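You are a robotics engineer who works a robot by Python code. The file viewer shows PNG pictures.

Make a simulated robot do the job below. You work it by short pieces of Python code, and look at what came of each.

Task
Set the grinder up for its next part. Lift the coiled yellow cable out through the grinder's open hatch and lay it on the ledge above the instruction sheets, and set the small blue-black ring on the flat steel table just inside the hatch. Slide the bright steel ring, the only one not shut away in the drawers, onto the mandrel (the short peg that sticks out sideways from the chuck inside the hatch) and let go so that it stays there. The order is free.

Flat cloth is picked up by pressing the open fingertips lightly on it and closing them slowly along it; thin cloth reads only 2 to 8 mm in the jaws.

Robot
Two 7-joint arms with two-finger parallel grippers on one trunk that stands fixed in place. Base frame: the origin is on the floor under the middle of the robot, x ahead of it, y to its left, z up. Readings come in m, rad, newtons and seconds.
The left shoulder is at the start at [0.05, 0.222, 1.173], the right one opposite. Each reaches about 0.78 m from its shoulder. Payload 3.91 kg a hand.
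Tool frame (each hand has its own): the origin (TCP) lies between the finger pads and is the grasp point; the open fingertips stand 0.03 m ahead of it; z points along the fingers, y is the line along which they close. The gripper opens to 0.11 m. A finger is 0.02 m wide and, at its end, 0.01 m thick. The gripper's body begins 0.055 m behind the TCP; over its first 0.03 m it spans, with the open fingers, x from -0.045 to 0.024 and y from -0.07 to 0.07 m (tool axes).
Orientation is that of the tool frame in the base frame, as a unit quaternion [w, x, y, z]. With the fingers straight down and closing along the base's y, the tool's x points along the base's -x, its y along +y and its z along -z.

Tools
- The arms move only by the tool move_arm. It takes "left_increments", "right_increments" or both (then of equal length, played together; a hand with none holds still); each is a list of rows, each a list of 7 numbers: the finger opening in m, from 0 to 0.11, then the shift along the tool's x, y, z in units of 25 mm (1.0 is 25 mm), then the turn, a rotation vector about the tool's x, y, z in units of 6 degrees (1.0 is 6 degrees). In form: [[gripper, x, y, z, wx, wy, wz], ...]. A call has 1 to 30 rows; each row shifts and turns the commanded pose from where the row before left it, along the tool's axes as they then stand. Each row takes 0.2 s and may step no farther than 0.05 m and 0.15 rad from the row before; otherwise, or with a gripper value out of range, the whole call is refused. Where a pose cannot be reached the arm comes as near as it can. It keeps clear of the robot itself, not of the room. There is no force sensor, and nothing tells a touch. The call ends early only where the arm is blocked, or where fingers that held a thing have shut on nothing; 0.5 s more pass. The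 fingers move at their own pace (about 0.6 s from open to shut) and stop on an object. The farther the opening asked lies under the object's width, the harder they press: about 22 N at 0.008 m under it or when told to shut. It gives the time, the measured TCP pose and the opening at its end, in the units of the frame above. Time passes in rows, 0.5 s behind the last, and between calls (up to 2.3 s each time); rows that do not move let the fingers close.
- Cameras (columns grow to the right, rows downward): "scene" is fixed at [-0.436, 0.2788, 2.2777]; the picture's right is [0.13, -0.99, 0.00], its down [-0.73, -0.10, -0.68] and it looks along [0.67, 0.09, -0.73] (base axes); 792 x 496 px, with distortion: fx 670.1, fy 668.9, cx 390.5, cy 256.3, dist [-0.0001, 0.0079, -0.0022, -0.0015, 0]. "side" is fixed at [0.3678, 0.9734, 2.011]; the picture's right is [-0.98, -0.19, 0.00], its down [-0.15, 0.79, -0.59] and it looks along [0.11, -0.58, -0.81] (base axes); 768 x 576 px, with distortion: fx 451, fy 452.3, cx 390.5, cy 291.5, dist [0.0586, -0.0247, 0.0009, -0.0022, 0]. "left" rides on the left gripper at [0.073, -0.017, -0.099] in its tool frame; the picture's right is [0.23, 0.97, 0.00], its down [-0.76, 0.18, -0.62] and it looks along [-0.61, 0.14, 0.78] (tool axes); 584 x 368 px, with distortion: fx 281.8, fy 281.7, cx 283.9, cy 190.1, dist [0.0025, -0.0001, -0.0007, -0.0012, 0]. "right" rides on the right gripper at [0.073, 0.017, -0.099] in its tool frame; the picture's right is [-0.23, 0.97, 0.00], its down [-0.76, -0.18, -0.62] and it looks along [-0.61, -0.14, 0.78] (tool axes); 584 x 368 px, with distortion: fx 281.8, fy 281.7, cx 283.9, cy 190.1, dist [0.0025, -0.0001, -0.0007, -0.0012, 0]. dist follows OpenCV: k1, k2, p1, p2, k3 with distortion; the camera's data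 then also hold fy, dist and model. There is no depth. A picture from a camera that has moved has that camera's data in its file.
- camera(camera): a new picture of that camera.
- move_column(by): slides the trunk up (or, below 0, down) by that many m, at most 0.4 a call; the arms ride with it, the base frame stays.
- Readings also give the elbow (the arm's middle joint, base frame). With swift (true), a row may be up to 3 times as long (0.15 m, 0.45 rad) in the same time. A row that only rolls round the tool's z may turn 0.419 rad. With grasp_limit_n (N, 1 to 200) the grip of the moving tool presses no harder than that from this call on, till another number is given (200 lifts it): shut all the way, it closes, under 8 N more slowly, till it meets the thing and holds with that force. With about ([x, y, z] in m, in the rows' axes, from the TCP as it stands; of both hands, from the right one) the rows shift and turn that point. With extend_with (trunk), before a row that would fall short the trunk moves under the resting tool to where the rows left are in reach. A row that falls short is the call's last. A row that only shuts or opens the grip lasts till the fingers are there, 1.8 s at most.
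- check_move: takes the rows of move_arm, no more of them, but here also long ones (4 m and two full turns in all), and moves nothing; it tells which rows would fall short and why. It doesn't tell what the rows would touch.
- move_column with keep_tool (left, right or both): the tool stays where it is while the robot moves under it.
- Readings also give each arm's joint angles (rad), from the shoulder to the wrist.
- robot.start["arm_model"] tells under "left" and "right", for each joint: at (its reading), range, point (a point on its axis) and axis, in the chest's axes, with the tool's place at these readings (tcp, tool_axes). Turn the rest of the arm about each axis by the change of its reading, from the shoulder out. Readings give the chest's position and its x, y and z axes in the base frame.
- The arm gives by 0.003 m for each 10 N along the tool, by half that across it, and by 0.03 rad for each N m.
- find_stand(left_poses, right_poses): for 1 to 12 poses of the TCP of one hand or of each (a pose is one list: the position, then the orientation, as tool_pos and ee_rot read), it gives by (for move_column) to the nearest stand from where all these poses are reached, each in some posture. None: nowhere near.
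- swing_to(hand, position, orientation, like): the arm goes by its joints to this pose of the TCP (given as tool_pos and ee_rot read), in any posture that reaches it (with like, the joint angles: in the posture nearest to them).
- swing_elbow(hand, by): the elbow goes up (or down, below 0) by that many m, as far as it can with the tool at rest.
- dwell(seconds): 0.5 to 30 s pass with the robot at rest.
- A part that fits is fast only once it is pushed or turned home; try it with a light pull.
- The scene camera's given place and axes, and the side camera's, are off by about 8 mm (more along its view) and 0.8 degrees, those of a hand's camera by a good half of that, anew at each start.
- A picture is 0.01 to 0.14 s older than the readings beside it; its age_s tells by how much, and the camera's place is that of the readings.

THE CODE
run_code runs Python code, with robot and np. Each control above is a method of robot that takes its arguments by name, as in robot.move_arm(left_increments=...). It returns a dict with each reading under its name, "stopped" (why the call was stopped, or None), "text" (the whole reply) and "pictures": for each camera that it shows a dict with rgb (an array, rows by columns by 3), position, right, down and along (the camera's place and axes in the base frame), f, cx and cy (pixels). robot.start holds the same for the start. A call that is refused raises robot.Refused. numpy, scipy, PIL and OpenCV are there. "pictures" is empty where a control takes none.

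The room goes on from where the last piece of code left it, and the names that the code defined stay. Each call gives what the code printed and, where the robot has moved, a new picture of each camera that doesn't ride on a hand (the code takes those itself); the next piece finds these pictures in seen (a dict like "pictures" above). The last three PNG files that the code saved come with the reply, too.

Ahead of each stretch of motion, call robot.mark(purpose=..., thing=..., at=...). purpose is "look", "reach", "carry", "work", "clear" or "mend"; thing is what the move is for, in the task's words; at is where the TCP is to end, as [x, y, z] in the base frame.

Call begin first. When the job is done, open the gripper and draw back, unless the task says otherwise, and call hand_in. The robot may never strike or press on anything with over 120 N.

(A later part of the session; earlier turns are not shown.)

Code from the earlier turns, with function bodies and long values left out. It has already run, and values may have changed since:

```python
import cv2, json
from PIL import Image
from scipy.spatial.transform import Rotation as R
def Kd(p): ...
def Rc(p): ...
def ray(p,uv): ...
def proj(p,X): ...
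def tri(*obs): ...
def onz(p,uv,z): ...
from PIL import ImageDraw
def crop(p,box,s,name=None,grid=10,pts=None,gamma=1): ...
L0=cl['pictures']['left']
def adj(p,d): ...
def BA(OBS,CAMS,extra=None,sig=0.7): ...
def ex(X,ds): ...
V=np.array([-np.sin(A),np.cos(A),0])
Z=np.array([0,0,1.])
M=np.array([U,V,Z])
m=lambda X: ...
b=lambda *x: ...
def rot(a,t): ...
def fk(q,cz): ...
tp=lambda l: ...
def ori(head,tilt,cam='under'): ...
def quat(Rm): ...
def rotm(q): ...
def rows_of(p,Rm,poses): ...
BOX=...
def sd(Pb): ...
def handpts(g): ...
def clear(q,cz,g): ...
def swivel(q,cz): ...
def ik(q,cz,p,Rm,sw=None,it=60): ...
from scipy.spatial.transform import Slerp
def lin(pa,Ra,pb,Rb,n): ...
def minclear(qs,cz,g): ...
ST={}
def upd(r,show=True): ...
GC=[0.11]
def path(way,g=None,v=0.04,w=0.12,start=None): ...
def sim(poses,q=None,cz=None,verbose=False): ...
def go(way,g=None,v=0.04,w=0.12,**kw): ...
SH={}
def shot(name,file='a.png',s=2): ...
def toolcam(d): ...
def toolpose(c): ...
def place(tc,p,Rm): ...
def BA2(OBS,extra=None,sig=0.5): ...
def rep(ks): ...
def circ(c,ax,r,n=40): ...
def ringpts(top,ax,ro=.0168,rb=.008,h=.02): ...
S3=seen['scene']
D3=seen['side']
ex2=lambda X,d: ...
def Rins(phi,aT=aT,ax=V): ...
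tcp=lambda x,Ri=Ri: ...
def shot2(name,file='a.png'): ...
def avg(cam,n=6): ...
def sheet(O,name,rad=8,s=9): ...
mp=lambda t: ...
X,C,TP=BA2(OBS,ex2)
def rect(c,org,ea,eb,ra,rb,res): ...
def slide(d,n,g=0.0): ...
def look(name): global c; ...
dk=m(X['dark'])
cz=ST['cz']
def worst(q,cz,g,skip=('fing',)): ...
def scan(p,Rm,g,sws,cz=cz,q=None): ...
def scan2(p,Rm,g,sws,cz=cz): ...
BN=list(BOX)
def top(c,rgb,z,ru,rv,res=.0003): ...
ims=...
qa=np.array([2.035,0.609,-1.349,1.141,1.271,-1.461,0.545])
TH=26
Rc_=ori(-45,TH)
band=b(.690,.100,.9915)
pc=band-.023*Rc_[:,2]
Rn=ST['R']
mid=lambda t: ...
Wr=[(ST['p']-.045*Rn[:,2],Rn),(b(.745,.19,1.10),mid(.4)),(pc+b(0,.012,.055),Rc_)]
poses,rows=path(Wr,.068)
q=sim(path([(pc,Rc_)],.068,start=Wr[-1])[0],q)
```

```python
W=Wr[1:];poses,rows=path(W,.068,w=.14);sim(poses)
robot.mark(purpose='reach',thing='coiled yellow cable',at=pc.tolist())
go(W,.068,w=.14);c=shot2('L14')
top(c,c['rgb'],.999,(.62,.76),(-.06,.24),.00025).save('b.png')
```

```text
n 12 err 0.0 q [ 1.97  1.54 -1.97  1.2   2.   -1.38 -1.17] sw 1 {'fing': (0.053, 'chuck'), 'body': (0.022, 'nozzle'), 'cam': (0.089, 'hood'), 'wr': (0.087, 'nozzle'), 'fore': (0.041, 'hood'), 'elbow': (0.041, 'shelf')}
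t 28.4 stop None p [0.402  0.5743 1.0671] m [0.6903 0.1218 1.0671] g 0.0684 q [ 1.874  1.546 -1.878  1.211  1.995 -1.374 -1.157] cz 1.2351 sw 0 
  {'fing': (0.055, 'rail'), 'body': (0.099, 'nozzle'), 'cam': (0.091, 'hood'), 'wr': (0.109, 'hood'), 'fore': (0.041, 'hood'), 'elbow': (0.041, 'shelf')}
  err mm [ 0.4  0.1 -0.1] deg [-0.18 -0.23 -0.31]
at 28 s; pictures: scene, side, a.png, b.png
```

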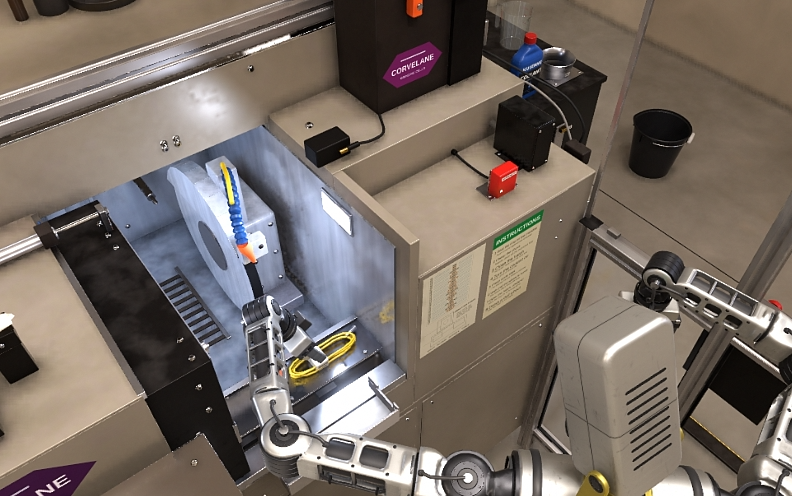

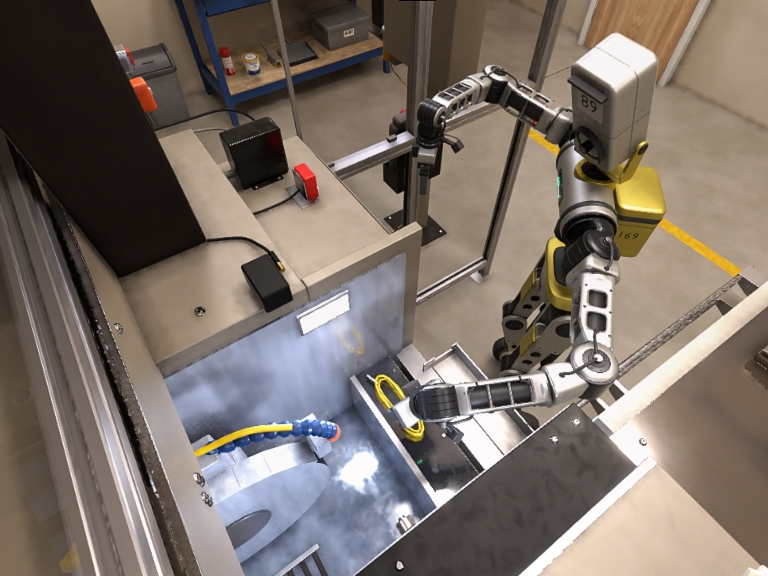

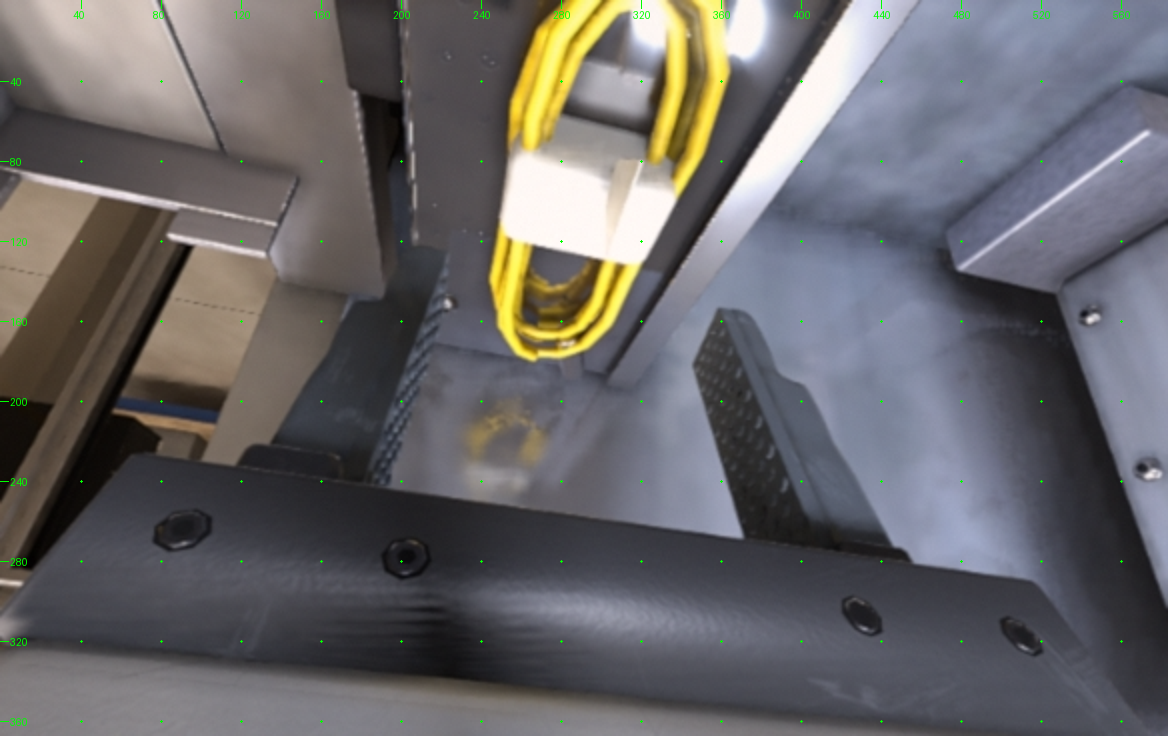

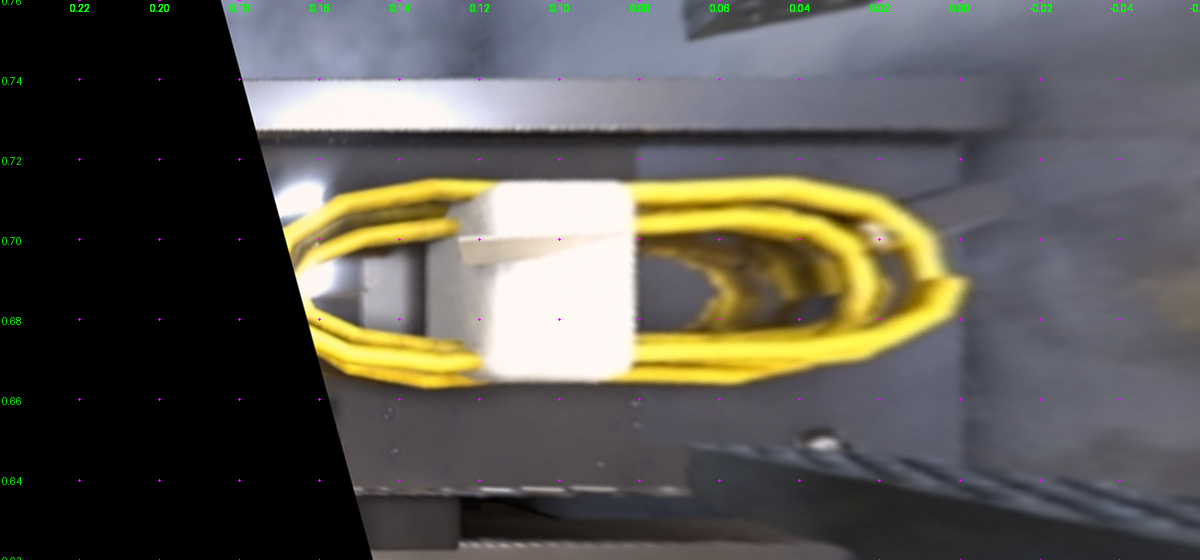

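```python
band=b(.6895,.097,.9905);pc=band-.023*Rc_[:,2]
poses,rows=path([(pc,Rc_)],.068,v=.02,start=toolpose(SH['L14']))
rows+=[[.068,0,0,0,0,0,0],[0.0,0,0,0,0,0,0]]
upd(robot.move_arm(left_increments=rows));GC[0]=0.0;print(m(pc))
c=shot2('L15')
```

```text
t 30.5 stop None p [0.4108 0.5625 1.0115] m [0.6882 0.1073 1.0115] g 0.0515 q [ 1.735  1.504 -1.941  1.206  2.087 -1.197 -1.22 ] cz 1.2351 sw 10 
  {'fing': (0.005, 'table'), 'body': (0.07, 'rail'), 'cam': (0.079, 'table'), 'wr': (0.115, 'table'), 'fore': (0.049, 'hood'), 'elbow': (0.05, 'shelf')}
[0.6895 0.1071 1.0112]
at 31 s; pictures: scene, side, a.png
```

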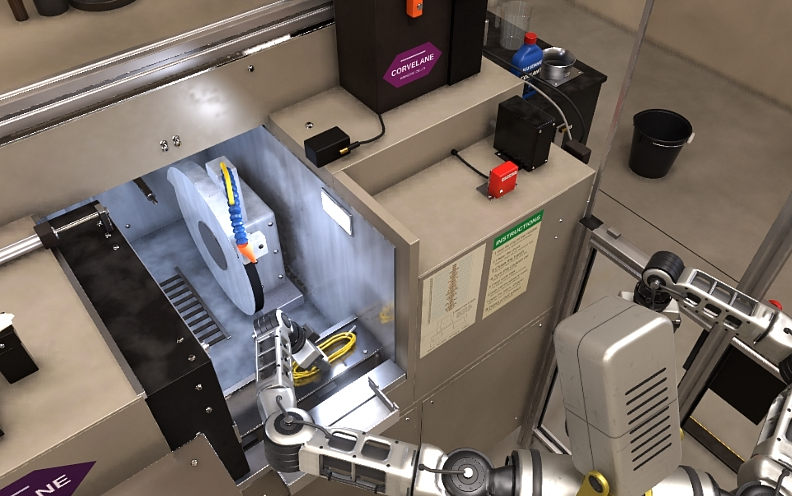

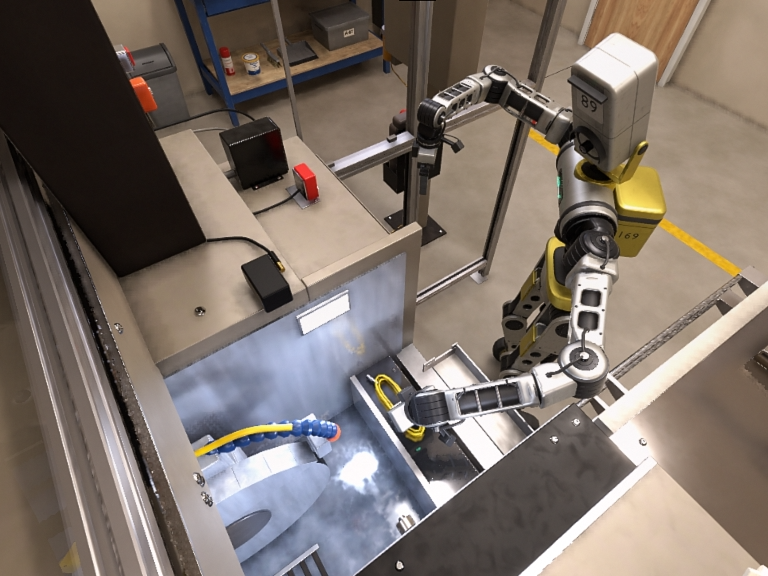

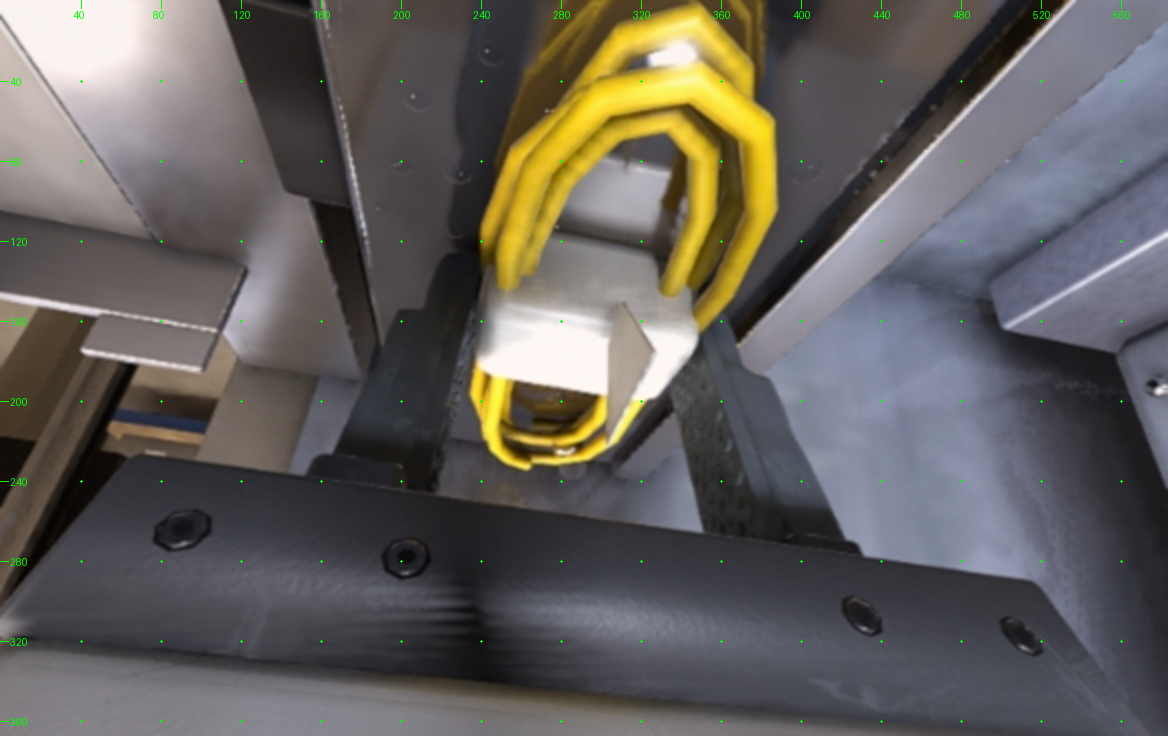

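```python
o,v=ray(c,(298,121));print('table z',m(o+v*(0.117-o@V)/(v@V)))
p15,R15=toolpose(SH['L15'])
cab=np.array([b(u,v_,z) for u in(.665,.715) for v_ in(-.02,.04,.1,.177) for z in(.975,1.0)]);cabT=(cab-p15)@R15
Rp=ori(29,TH);hz=p15[2]-.975;pp=b(.648,-.25,1.29)-.023*Rp[:,2];pp[2]=1.2752+hz
Wc=[(pc+b(0,.012,.06),Rc_),(b(.685,.125,1.25),ori(-15,TH)),(b(.655,.11,1.425),ori(15,TH+6)),(b(.635,-.03,1.47),ori(30,TH+11)),(b(.63,-.18,1.44),ori(29,TH+9)),(pp+b(-.003,.003,.03),ori(29,TH))]
poses,rows=path(Wc,0.0,v=.044);sim([(a,b_,.052) for a,b_,_ in poses])
dd=[sd(p+cabT@Rm.T).min(0) for p,Rm,_ in poses];print([(round(float(d.min()),3),BN[d.argmin()]) for d in dd])
print((pp+cabT@Rp.T)[[0,6,8,14]]@M.T)
t=robot.check_move(left_increments=rows)['text'];print(t)
if 'every row' in t and min(d.min() for d in dd[1:])>.018:
    robot.mark(purpose='carry',thing='coiled yellow cable',at=pp.tolist())
    go(Wc,0.0,v=.044);c=shot2('L16')
```

```text
table z [0.6876 0.117  0.9806]
n 27 err 0.0006 q [ 2.07  0.32 -1.55  0.6   1.38 -1.73  0.72] sw -2 {'fing': (0.025, 'rail'), 'body': (0.072, 'red'), 'cam': (0.091, 'hood'), 'wr': (0.108, 'hood'), 'fore': (0.04, 'wall'), 'elbow': (0.039, 'shelf')}
[(0.022, 'table'), (0.028, 'wall'), (0.03, 'wall'), (0.031, 'wall'), (0.031, 'wall'), (0.032, 'wall'), (0.034, 'wall'), (0.037, 'wall'), (0.041, 'wall'), (0.046, 'wall'), (0.05, 'wall'), (0.055, 'wall'), (0.06, 'wall'), (0.065, 'wall'), (0.061, 'wall'), (0.058, 'wall'), (0.04, 'wall'), (0.033, 'wall'), (0.029, 'wall'), (0.025, 'wall'), (0.043, 'wall'), (0.054, 'step'), (0.045, 'step'), (0.037, 'step'), (0.037, 'step'), (0.037, 'step'), (0.03, 'ledge')]
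[[ 0.7543 -0.3048  1.2753]
 [ 0.5647 -0.2512  1.2751]
 [ 0.7679 -0.2566  1.2753]
 [ 0.5783 -0.2031  1.2752]]
every row is in reach
t 36.4 stop None p [0.6266 0.2764 1.3409] m [ 0.6385 -0.2476  1.3409] g 0.0515 q [ 2.047  0.3   -1.482  0.565  1.302 -1.744  0.693] cz 1.2349 sw -6 
  {'fing': (0.033, 'ledge'), 'body': (0.067, 'red'), 'cam': (0.112, 'ledge'), 'wr': (0.131, 'red'), 'fore': (0.039, 'wall'), 'elbow': (0.07, 'wall')}
  err mm [ 4.7 -0.1 -1. ] deg [-0.15 -0.08  0.14]
at 36 s; pictures: scene, side, a.png
```

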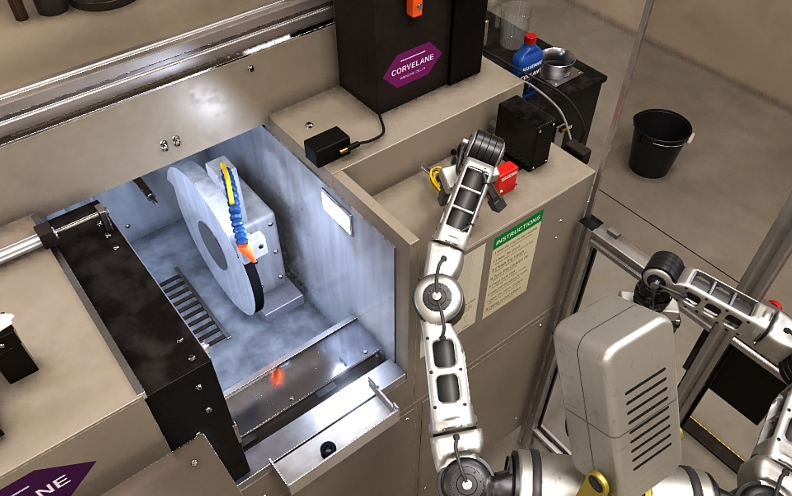

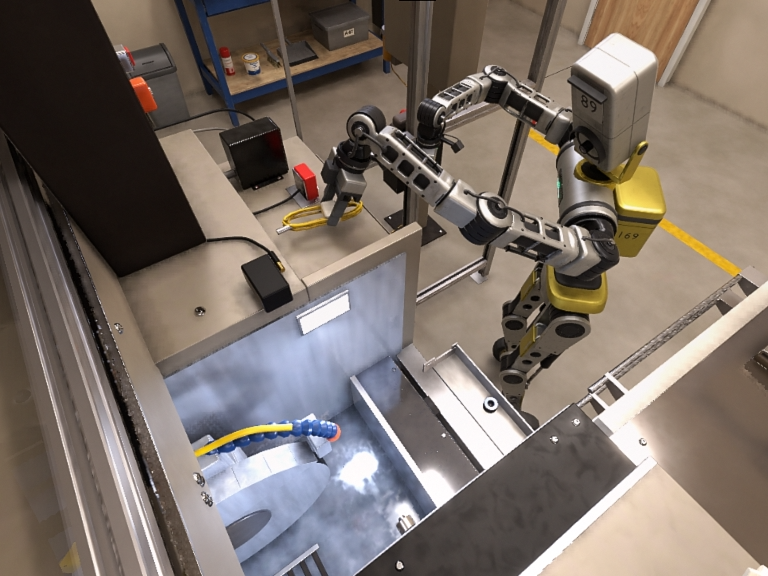

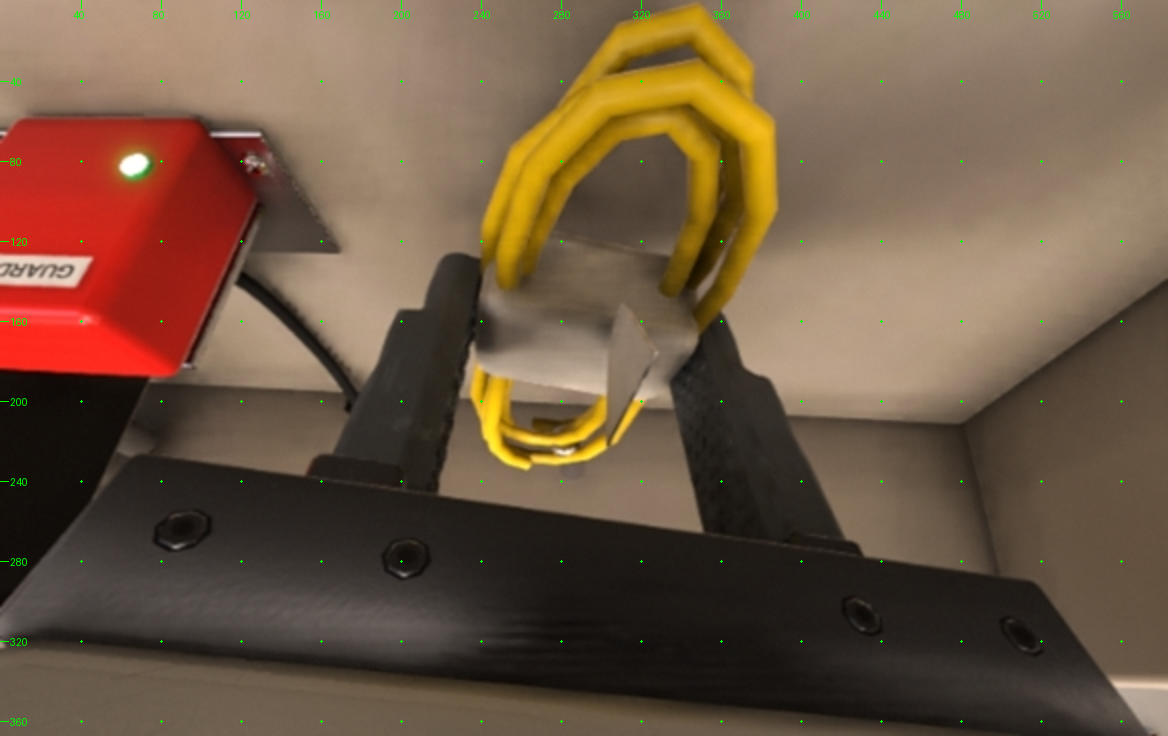

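```python
cam=lambda n:place(C['T'],*toolpose(SH[n]))
for a_,b_ in[((223,27),(200,82)),((243.5,30),(228,86))]:
    x,e=tri((cam('L14'),a_),(cam('L15'),b_));print(m(x),e)
print(proj(c,X['plate']),proj(c,X['led']))
S16=seen['scene'];D16=seen['side']
pp2=b(.646,-.249,1.3085)
poses,rows=path([(pp2,Rp)],0.0,v=.01,start=toolpose(SH['L16']));sim([(a,b_,.052) for a,b_,_ in poses])
upd(robot.move_arm(left_increments=rows));c=shot2('L17');print(m(toolpose(SH['L17'])[0]))
```

```text
[0.6441 0.1292 0.9822] [1.7475530460022277e-05, 1.7475530460107705e-05]
[0.6551 0.1307 0.9824] [0.00017697573713904726, 0.00017697573713900923]
[171.2969 125.1386] [67.136  81.5306]
n 4 err 0.0 q [ 1.99  0.37 -1.48  0.68  1.3  -1.7   0.75] sw -6 {'fing': (0.002, 'ledge'), 'body': (0.045, 'red'), 'cam': (0.08, 'ledge'), 'wr': (0.11, 'red'), 'fore': (0.018, 'wall'), 'elbow': (0.059, 'wall')}
t 37.6 stop None p [0.6306 0.2805 1.3093] m [ 0.6442 -0.2476  1.3093] g 0.0515 q [ 2.005  0.374 -1.529  0.696  1.346 -1.693  0.768] cz 1.2352 sw -3 
  {'fing': (0.002, 'ledge'), 'body': (0.046, 'red'), 'cam': (0.081, 'ledge'), 'wr': (0.11, 'red'), 'fore': (0.019, 'wall'), 'elbow': (0.06, 'wall')}
[ 0.6441 -0.2477  1.3093]
at 38 s; pictures: scene, side, a.png
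```

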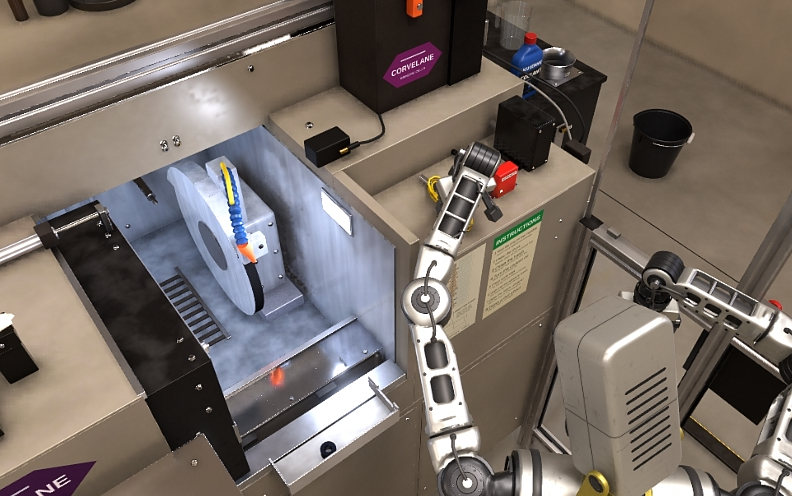

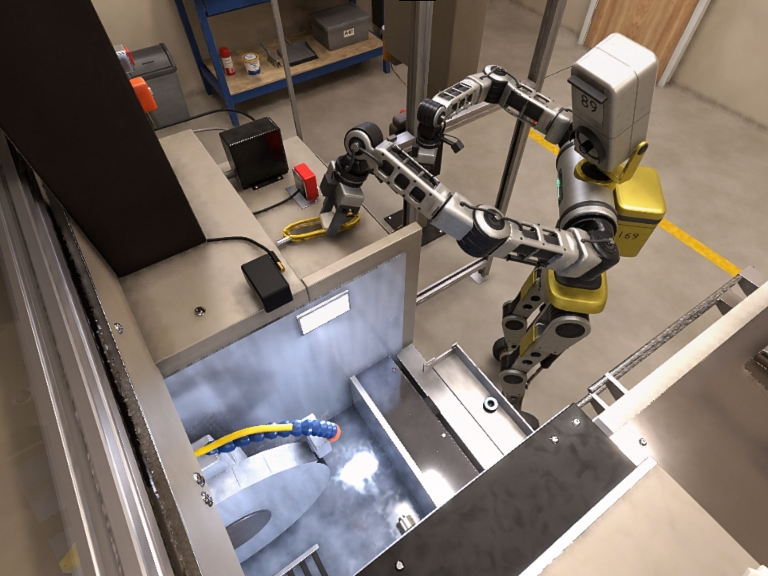

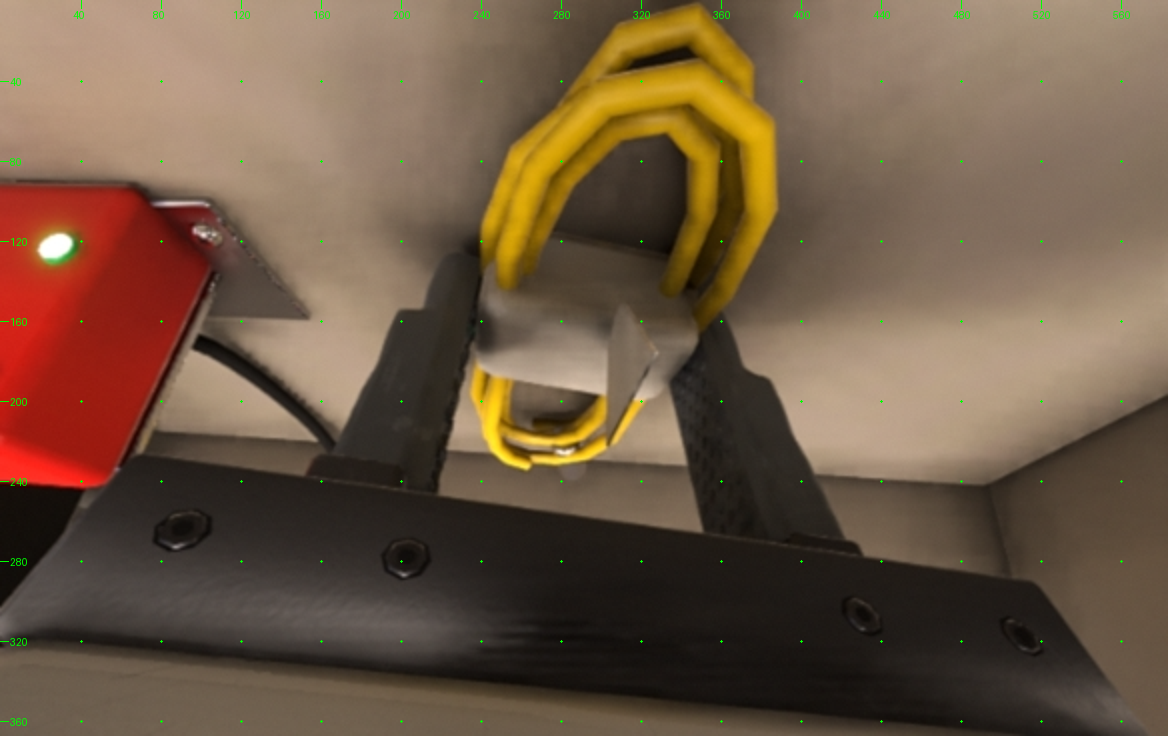

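```python
S17=avg('scene');D17=avg('side')
rp=ringpts(X['dark'],-Z,.0173,.0085,.019)
ln=lambda u,z:[b(u,v_,z) for v_ in np.arange(.04,.32,.008)]
pts_=np.vstack([rp,ln(.475,.987),ln(.478,.95),ln(.552,.95)])
im=Image.new('RGB',(1440,720));im.paste(crop(S17,(298,420,358,480),12,None,10,proj(C['S'],pts_)),(0,0));im.paste(crop(D17,(460,375,520,435),12,None,10,proj(C['D'],pts_)),(720,0));im.save('a.png')
qh=np.array([1.874,1.546,-1.878,1.211,1.995,-1.374,-1.157])
for hd,th in[(45,-20),(45,-30),(45,-35),(45,-40),(35,-30),(35,-35)]:
    Rd=ori(hd,th);pd=b(dk[0],dk[1],.964)-.022*Rd[:,2];q=qh
    for pp_,RR in lin(*fk(q,cz)[:2],pd+[0,0,.06],Rd,10): q,e=ik(q,cz,pp_,RR)
    print(hd,th,'pre',q.round(2),round(e,3),round(swivel(q,cz)),worst(q,cz,.05),m(fk(q,cz)[2][3]).round(3))
    q,e=ik(q,cz,pd,Rd);print('      ',q.round(2),round(e,3),round(swivel(q,cz)),worst(q,cz,.05),m(fk(q,cz)[2][3]).round(3),clear(q,cz,.05)['fing'])
```

```text
45 -20 pre [ 1.82  1.9  -1.78  1.82  1.74 -1.87  0.76] 0.0 -4 ((-0.024, 'shelf'), 'elbow') [0.344 0.376 1.212]
       [ 1.77  1.88 -1.95  1.79  1.7  -1.67  0.71] 0.0 4 ((-0.022, 'shelf'), 'elbow') [0.347 0.374 1.214] (0.004, 'trayfloor')
45 -30 pre [ 1.82  1.8  -1.85  1.66  1.85 -1.95  0.72] 0.0 -1 ((-0.009, 'shelf'), 'elbow') [0.367 0.361 1.218]
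       [ 1.76  1.77 -2.    1.62  1.84 -1.74  0.64] 0.0 9 ((-0.004, 'shelf'), 'elbow') [0.374 0.356 1.22 ] (0.003, 'trayfloor')
45 -35 pre [ 1.81  1.75 -1.88  1.58  1.9  -1.98  0.69] 0.0 1 ((-0.001, 'shelf'), 'elbow') [0.378 0.353 1.221]
       [ 1.74  1.71 -2.04  1.54  1.91 -1.78  0.6 ] 0.0 12 ((0.006, 'shelf'), 'elbow') [0.387 0.346 1.222] (0.003, 'trayfloor')
45 -40 pre [ 1.77  1.7  -1.9   1.5   1.96 -2.01  0.66] 0.002 5 ((0.008, 'shelf'), 'elbow') [0.389 0.344 1.225]
       [ 1.68  1.64 -2.04  1.45  1.98 -1.81  0.56] 0.0 15 ((0.018, 'shelf'), 'elbow') [0.4   0.334 1.226] (0.002, 'trayfloor')
35 -30 pre [ 1.82  1.77 -1.86  1.69  1.8  -1.98  0.59] 0.0 0 ((-0.004, 'shelf'), 'elbow') [0.374 0.356 1.22 ]
       [ 1.75  1.73 -2.    1.65  1.79 -1.77  0.53] 0.0 9 ((0.002, 'shelf'), 'elbow') [0.381 0.35  1.222] (0.002, 'trayfront')
35 -35 pre [ 1.79  1.72 -1.87  1.61  1.85 -2.01  0.57] 0.001 2 ((0.005, 'shelf'), 'elbow') [0.386 0.347 1.224]
       [ 1.71  1.67 -2.01  1.56  1.85 -1.8   0.5 ] 0.0 12 ((0.014, 'shelf'), 'elbow') [0.395 0.338 1.225] (0.002, 'trayfront')
at 38 s; pictures: a.png
```

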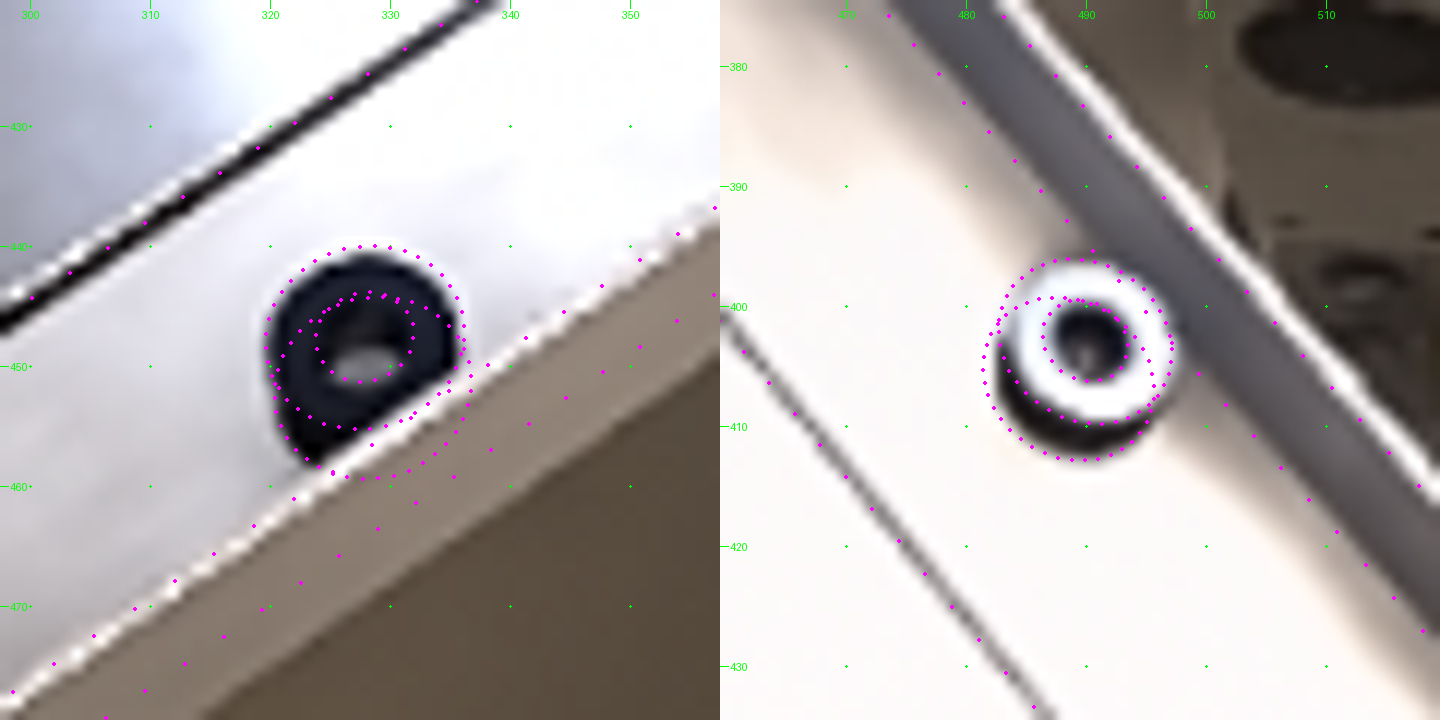

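```python
Rd=ori(45.5,0);pd=b(dk[0],dk[1],.9535)-.03*Rd[:,2]
Wd=[(ST['p']+b(-.015,.004,.055),ST['R']),(b(.605,-.19,1.43),ori(32,36)),(b(.60,-.05,1.46),ori(40,42)),(b(.615,.075,1.425),ori(45,38)),(b(.62,.11,1.27),ori(45,20)),(b(.595,.145,1.09),ori(45.5,2))]
poses,rows=path(Wd,.068,v=.044);q=sim(poses,verbose=True);print(robot.check_move(left_increments=rows)['text'])
for sw in(0,10,20,30,40,50,60):
    q,e=ik(q,cz,*Wd[-1],sw);print(sw,q.round(2),round(e,3),worst(q,cz,.06),m(fk(q,cz)[2][3]).round(3))
q=sim(path([(pd+[0,0,.05],Rd),(pd,Rd)],.056,start=Wd[-1])[0],q,verbose=True)
pt=b(.687,.16,pd[2]+.028)
q=sim(path([(pd+b(.005,0,.06),Rd),(pt+b(-.02,0,.04),Rd),(pt,Rd)],.034,start=(pd,Rd))[0],q,verbose=True)
```

```text
[ 0.638 -0.247  1.332] [ 2.05  0.33 -1.53  0.62  1.35 -1.72  0.72] -3 0.0 ((0.026, 'ledge'), 'fing')
[ 0.632 -0.245  1.354] [ 2.09  0.28 -1.52  0.53  1.35 -1.75  0.68] -3 0.0 ((0.048, 'ledge'), 'fing')
[ 0.626 -0.241  1.375] [ 2.13  0.25 -1.53  0.47  1.35 -1.78  0.65] -3 0.0 ((0.064, 'red'), 'fing')
[ 0.617 -0.227  1.398] [ 2.17  0.32 -1.53  0.62  1.34 -1.8   0.72] -3 0.0 ((0.073, 'wall'), 'fore')
[ 0.608 -0.207  1.419] [ 2.22  0.41 -1.53  0.81  1.32 -1.83  0.81] -3 0.0 ((0.079, 'wall'), 'fore')
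[ 0.604 -0.183  1.433] [ 2.26  0.49 -1.53  0.94  1.3  -1.85  0.86] -3 0.0 ((0.074, 'wall'), 'fing')
[ 0.603 -0.154  1.443] [ 2.3   0.57 -1.53  1.05  1.29 -1.89  0.89] -5 0.0 ((0.05, 'wall'), 'fing')
[ 0.601 -0.118  1.452] [ 2.34  0.66 -1.54  1.16  1.27 -1.93  0.91] -7 0.0 ((0.037, 'wall'), 'fing')
[ 0.6   -0.078  1.459] [ 2.39  0.76 -1.54  1.25  1.26 -1.97  0.92] -10 0.0 ((0.042, 'wall'), 'fing')
[ 0.6   -0.039  1.46 ] [ 2.44  0.85 -1.56  1.33  1.26 -2.01  0.92] -13 0.0 ((0.044, 'wall'), 'fing')
[0.605 0.007 1.453] [ 2.55  0.96 -1.67  1.4   1.31 -2.01  0.9 ] -16 0.0001 ((0.037, 'wall'), 'fing')
[0.611 0.05  1.44 ] [ 2.65  1.06 -1.78  1.45  1.33 -2.01  0.86] -19 0.0002 ((0.05, 'wall'), 'fing')
[0.615 0.076 1.423] [ 2.72  1.13 -1.87  1.48  1.35 -2.01  0.84] -21 0.0003 ((0.071, 'wall'), 'fing')
[0.617 0.088 1.395] [ 2.74  1.2  -1.92  1.53  1.38 -2.01  0.86] -22 0.0003 ((0.069, 'wall'), 'body')
[0.619 0.096 1.354] [ 2.73  1.28 -1.96  1.59  1.41 -2.01  0.87] -22 0.0002 ((0.064, 'wall'), 'body')
[0.62  0.103 1.311] [ 2.69  1.37 -1.99  1.64  1.44 -2.    0.89] -22 0.0 ((0.062, 'shelf'), 'elbow')
[0.62  0.11  1.272] [ 2.65  1.44 -2.01  1.67  1.45 -1.98  0.89] -22 0.0 ((0.049, 'shelf'), 'elbow')
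[0.619 0.116 1.24 ] [ 2.63  1.5  -2.04  1.7   1.46 -1.97  0.89] -21 0.0 ((0.042, 'shelf'), 'elbow')
[0.617 0.122 1.21 ] [ 2.6   1.55 -2.07  1.72  1.46 -1.95  0.88] -21 0.0 ((0.035, 'shelf'), 'elbow')
[0.613 0.128 1.183] [ 2.57  1.6  -2.09  1.74  1.46 -1.93  0.88] -20 0.0 ((0.03, 'shelf'), 'elbow')
[0.609 0.133 1.158] [ 2.55  1.65 -2.12  1.75  1.46 -1.91  0.87] -19 0.0 ((0.025, 'shelf'), 'elbow')
[0.605 0.137 1.134] [ 2.52  1.69 -2.14  1.77  1.46 -1.89  0.87] -18 0.0 ((0.02, 'shelf'), 'elbow')
[0.6   0.141 1.112] [ 2.5   1.72 -2.17  1.77  1.46 -1.87  0.86] -17 0.0 ((0.016, 'shelf'), 'elbow')
[0.595 0.145 1.09 ] [ 2.48  1.75 -2.2   1.78  1.46 -1.84  0.85] -16 0.0 ((0.013, 'shelf'), 'elbow')
n 24 err 0.0003 q [ 2.48  1.75 -2.2   1.78  1.46 -1.84  0.85] sw -16 {'fing': (0.026, 'ledge'), 'body': (0.063, 'red'), 'cam': (0.105, 'ledge'), 'wr': (0.109, 'wall'), 'fore': (0.033, 'wall'), 'elbow': (0.013, 'shelf')}
every row is in reach
0 [ 1.12  1.74 -1.04  1.78  1.63 -1.62  0.86] 0.0 ((0.005, 'shelf'), 'elbow') [0.384 0.347 1.258]
10 [ 0.63  1.83 -0.68  1.78  1.74 -1.48  0.84] 0.0 ((0.013, 'shelf'), 'elbow') [0.38  0.344 1.295]
20 [ 0.38  1.94 -0.55  1.78  1.85 -1.35  0.81] 0.0 ((0.039, 'shelf'), 'elbow') [0.376 0.334 1.331]
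30 [ 0.22  2.05 -0.51  1.78  1.97 -1.22  0.76] 0.0 ((0.074, 'shelf'), 'elbow') [0.374 0.318 1.365]
40 [ 0.09  2.17 -0.51  1.78  2.11 -1.09  0.69] 0.0 ((0.108, 'hood'), 'fore') [0.371 0.296 1.395]
50 [-0.02  2.28 -0.54  1.78  2.26 -0.98  0.6 ] 0.0 ((0.113, 'wall'), 'body') [0.37  0.27  1.422]
60 [-0.12  2.4  -0.58  1.78  2.44 -0.88  0.48] 0.0 ((0.113, 'wall'), 'body') [0.37  0.239 1.443]
[0.568 0.161 1.086] [-0.03  2.43 -0.68  1.89  2.43 -0.84  0.47] 60 0.0 ((0.097, 'table'), 'fing')
[0.537 0.18  1.076] [ 0.05  2.46 -0.8   2.    2.4  -0.78  0.46] 61 0.0 ((0.077, 'trayfront'), 'fing')
[0.511 0.196 1.057] [ 0.09  2.47 -0.91  2.09  2.36 -0.7   0.45] 63 0.0 ((0.047, 'trayfront'), 'fing')
[0.501 0.202 1.034] [ 0.06  2.44 -0.95  2.13  2.32 -0.61  0.46] 65 0.0 ((0.022, 'trayfront'), 'fing')
[0.501 0.202 1.008] [-0.02  2.39 -0.94  2.12  2.27 -0.53  0.5 ] 67 0.0 ((0.01, 'trayfront'), 'fing')
[0.501 0.202 0.984] [-0.11  2.33 -0.93  2.1   2.23 -0.45  0.54] 69 0.0 ((0.005, 'trayfloor'), 'fing')
n 6 err 0.0 q [-0.11  2.33 -0.93  2.1   2.23 -0.45  0.54] sw 69 {'fing': (0.005, 'trayfloor'), 'body': (0.054, 'trayfront'), 'cam': (0.097, 'handles'), 'wr': (0.092, 'trayfront'), 'fore': (0.116, 'handles'), 'elbow': (0.16, 'hood')}
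[0.501 0.202 1.009] [-0.02  2.39 -0.94  2.12  2.27 -0.53  0.5 ] 67 0.0 ((0.011, 'trayfront'), 'fing')
[0.503 0.202 1.034] [ 0.06  2.43 -0.94  2.11  2.32 -0.62  0.46] 65 0.0 ((0.023, 'trayfront'), 'fing')
[0.508 0.201 1.044] [ 0.08  2.44 -0.93  2.1   2.34 -0.66  0.45] 64 0.0 ((0.034, 'trayfront'), 'fing')
[0.529 0.195 1.047] [ 0.04  2.41 -0.87  2.02  2.35 -0.71  0.45] 62 0.0 ((0.05, 'trayfront'), 'fing')
[0.568 0.184 1.049] [-0.04  2.33 -0.75  1.86  2.37 -0.8   0.45] 60 0.0 ((0.069, 'sill'), 'fing')
[0.612 0.171 1.051] [-0.17  2.25 -0.59  1.67  2.37 -0.9   0.44] 57 0.0 ((0.047, 'table'), 'fing')
[0.648 0.162 1.051] [-0.31  2.19 -0.43  1.49  2.38 -0.99  0.41] 55 0.0 ((0.046, 'table'), 'fing')
[0.669 0.16  1.051] [-0.41  2.17 -0.34  1.37  2.39 -1.03  0.38] 54 0.0 ((0.046, 'table'), 'fing')
[0.68  0.16  1.035] [-0.51  2.14 -0.27  1.3   2.39 -1.03  0.36] 54 0.0 ((0.03, 'table'), 'fing')
[0.687 0.16  1.012] [-0.62  2.11 -0.2   1.25  2.39 -1.    0.35] 55 0.0 ((0.007, 'table'), 'fing')
n 10 err 0.0 q [-0.62  2.11 -0.2   1.25  2.39 -1.    0.35] sw 55 {'fing': (0.007, 'table'), 'body': (0.074, 'handles'), 'cam': (0.099, 'handles'), 'wr': (0.103, 'handles'), 'fore': (0.102, 'hood'), 'elbow': (0.109, 'hood')}
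at 38 s; pictures: scene, side
```

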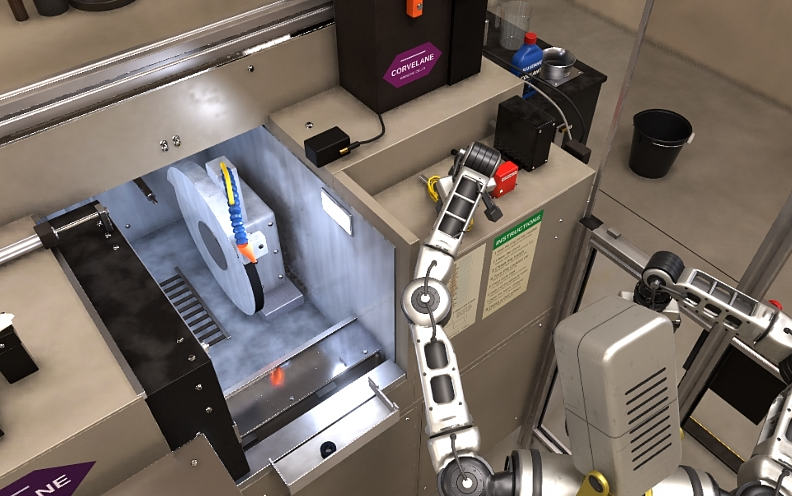

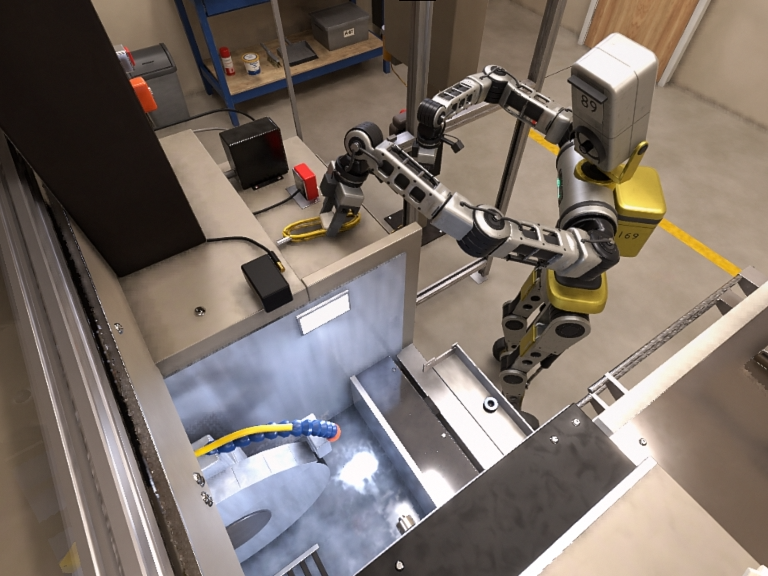

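```python
dn=(ST['R'].T@[0,0,-.002]/.025).tolist()
upd(robot.move_arm(left_increments=[[0.0]+dn+[0,0,0],[0.0,0,0,0,0,0,0],[.072,0,0,0,0,0,0]]));GC[0]=.072
c=shot2('L18')
Wd=[(ST['p']+b(-.018,.004,.055),ST['R']),(b(.62,-.19,1.43),ori(32,38)),(b(.64,-.05,1.462),ori(40,46)),(b(.665,.075,1.425),ori(45,42)),(b(.655,.11,1.27),ori(45,23)),(b(.612,.132,1.13),ori(45.5,5))]
poses,rows=path(Wd,.072,v=.044);q=sim(poses);print(robot.check_move(left_increments=rows)['text'])
for sw in(-15,-10,-5,0,10,20,50):
    q,e=ik(q,cz,*Wd[-1],sw);print(sw,q.round(2),round(e,3),worst(q,cz,.06),m(fk(q,cz)[2][3]).round(3))
```

```text
t 38.4 stop None p [0.6299 0.2802 1.3086] m [ 0.6435 -0.2473  1.3086] g 0.0721 q [ 2.002  0.38  -1.529  0.71   1.344 -1.691  0.775] cz 1.2352 sw -3 
  {'fing': (0.001, 'ledge'), 'body': (0.045, 'red'), 'cam': (0.08, 'ledge'), 'wr': (0.109, 'red'), 'fore': (0.018, 'wall'), 'elbow': (0.059, 'wall')}
n 23 err 0.0 q [ 2.12  1.64 -1.81  1.72  1.51 -1.82  0.86] sw -13 {'fing': (0.024, 'ledge'), 'body': (0.063, 'red'), 'cam': (0.079, 'wall'), 'wr': (0.109, 'wall'), 'fore': (0.032, 'wall'), 'elbow': (0.022, 'shelf')}
every row is in reach
-15 [ 2.4   1.64 -2.07  1.72  1.5  -1.85  0.86] 0.0 ((0.024, 'shelf'), 'elbow') [0.406 0.328 1.226]
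-10 [ 1.44  1.64 -1.17  1.72  1.55 -1.78  0.87] 0.0 ((0.02, 'shelf'), 'elbow') [0.402 0.332 1.243]
-5 [ 0.85  1.68 -0.64  1.72  1.61 -1.71  0.87] 0.0 ((0.018, 'shelf'), 'elbow') [0.398 0.334 1.261]
0 [ 0.6   1.74 -0.46  1.72  1.66 -1.64  0.86] 0.0 ((0.018, 'shelf'), 'elbow') [0.394 0.335 1.279]
10 [ 0.38  1.86 -0.35  1.72  1.77 -1.51  0.84] 0.0 ((0.032, 'shelf'), 'elbow') [0.387 0.332 1.314]
20 [ 0.25  1.98 -0.34  1.72  1.89 -1.38  0.81] 0.0 ((0.059, 'shelf'), 'elbow') [0.38  0.322 1.348]
50 [-0.03  2.34 -0.47  1.72  2.31 -1.04  0.59] 0.0 ((0.1, 'wall'), 'body') [0.364 0.259 1.435]
at 38 s; pictures: scene, side, a.png
```

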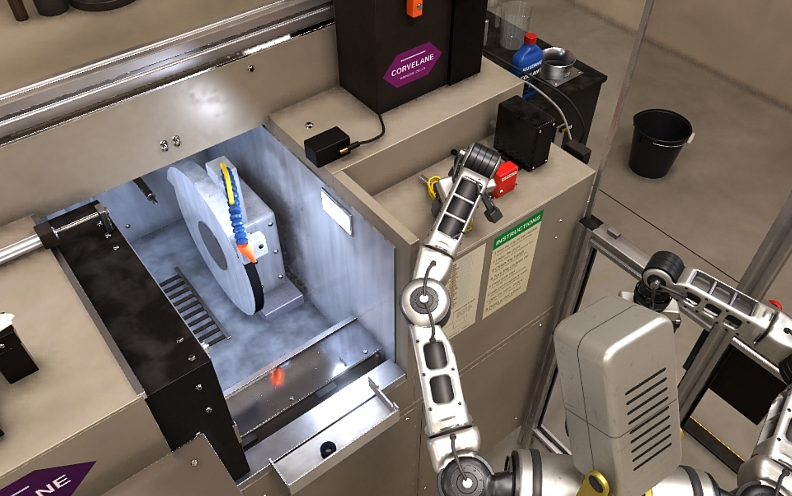

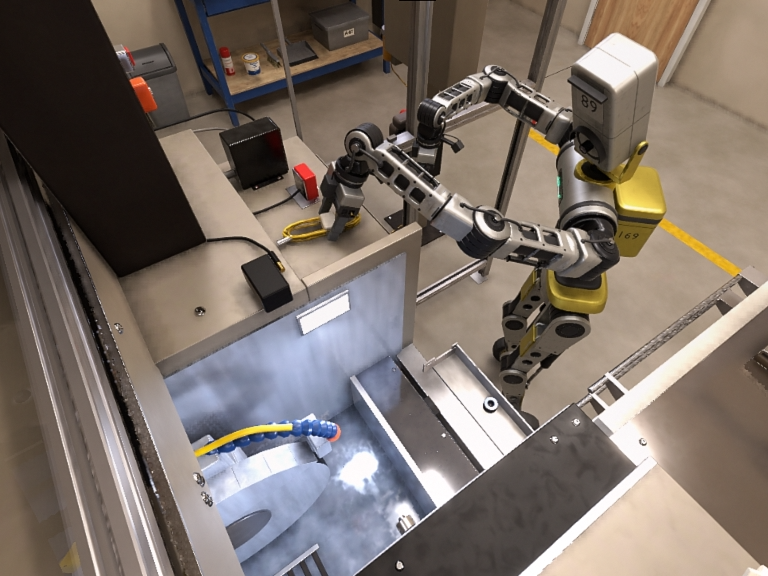

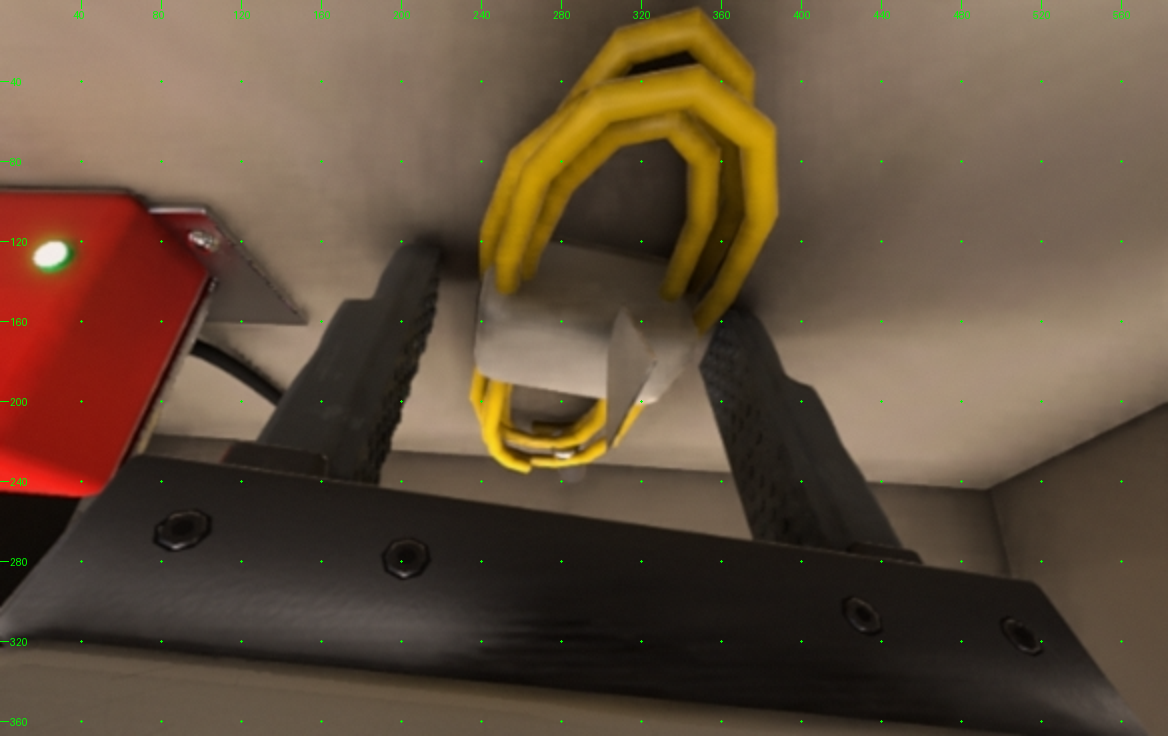

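```python
robot.mark(purpose='clear',thing='coiled yellow cable',at=poses[2][0].tolist())
upd(robot.move_arm(left_increments=rows[:3]),False)
robot.mark(purpose='reach',thing='small blue-black ring',at=pd.tolist())
upd(robot.move_arm(left_increments=[[.056]+r_[1:] for r_ in rows[3:]]));GC[0]=.056
print(m(ST['r']['left_elbow']));c=shot2('L19')
```

```text
t 44.0 stop None p [0.3401 0.5257 1.1283] m [0.6122 0.1312 1.1283] g 0.0561 q [ 1.984  1.635 -1.693  1.728  1.52  -1.805  0.88 ] cz 1.2354 sw -12 
  {'fing': (0.117, 'trayR'), 'body': (0.098, 'wall'), 'cam': (0.131, 'wall'), 'wr': (0.128, 'wall'), 'fore': (0.044, 'shelf'), 'elbow': (0.022, 'shelf')}
[0.4069 0.3333 1.2335]
at 44 s; pictures: scene, side, a.png
```

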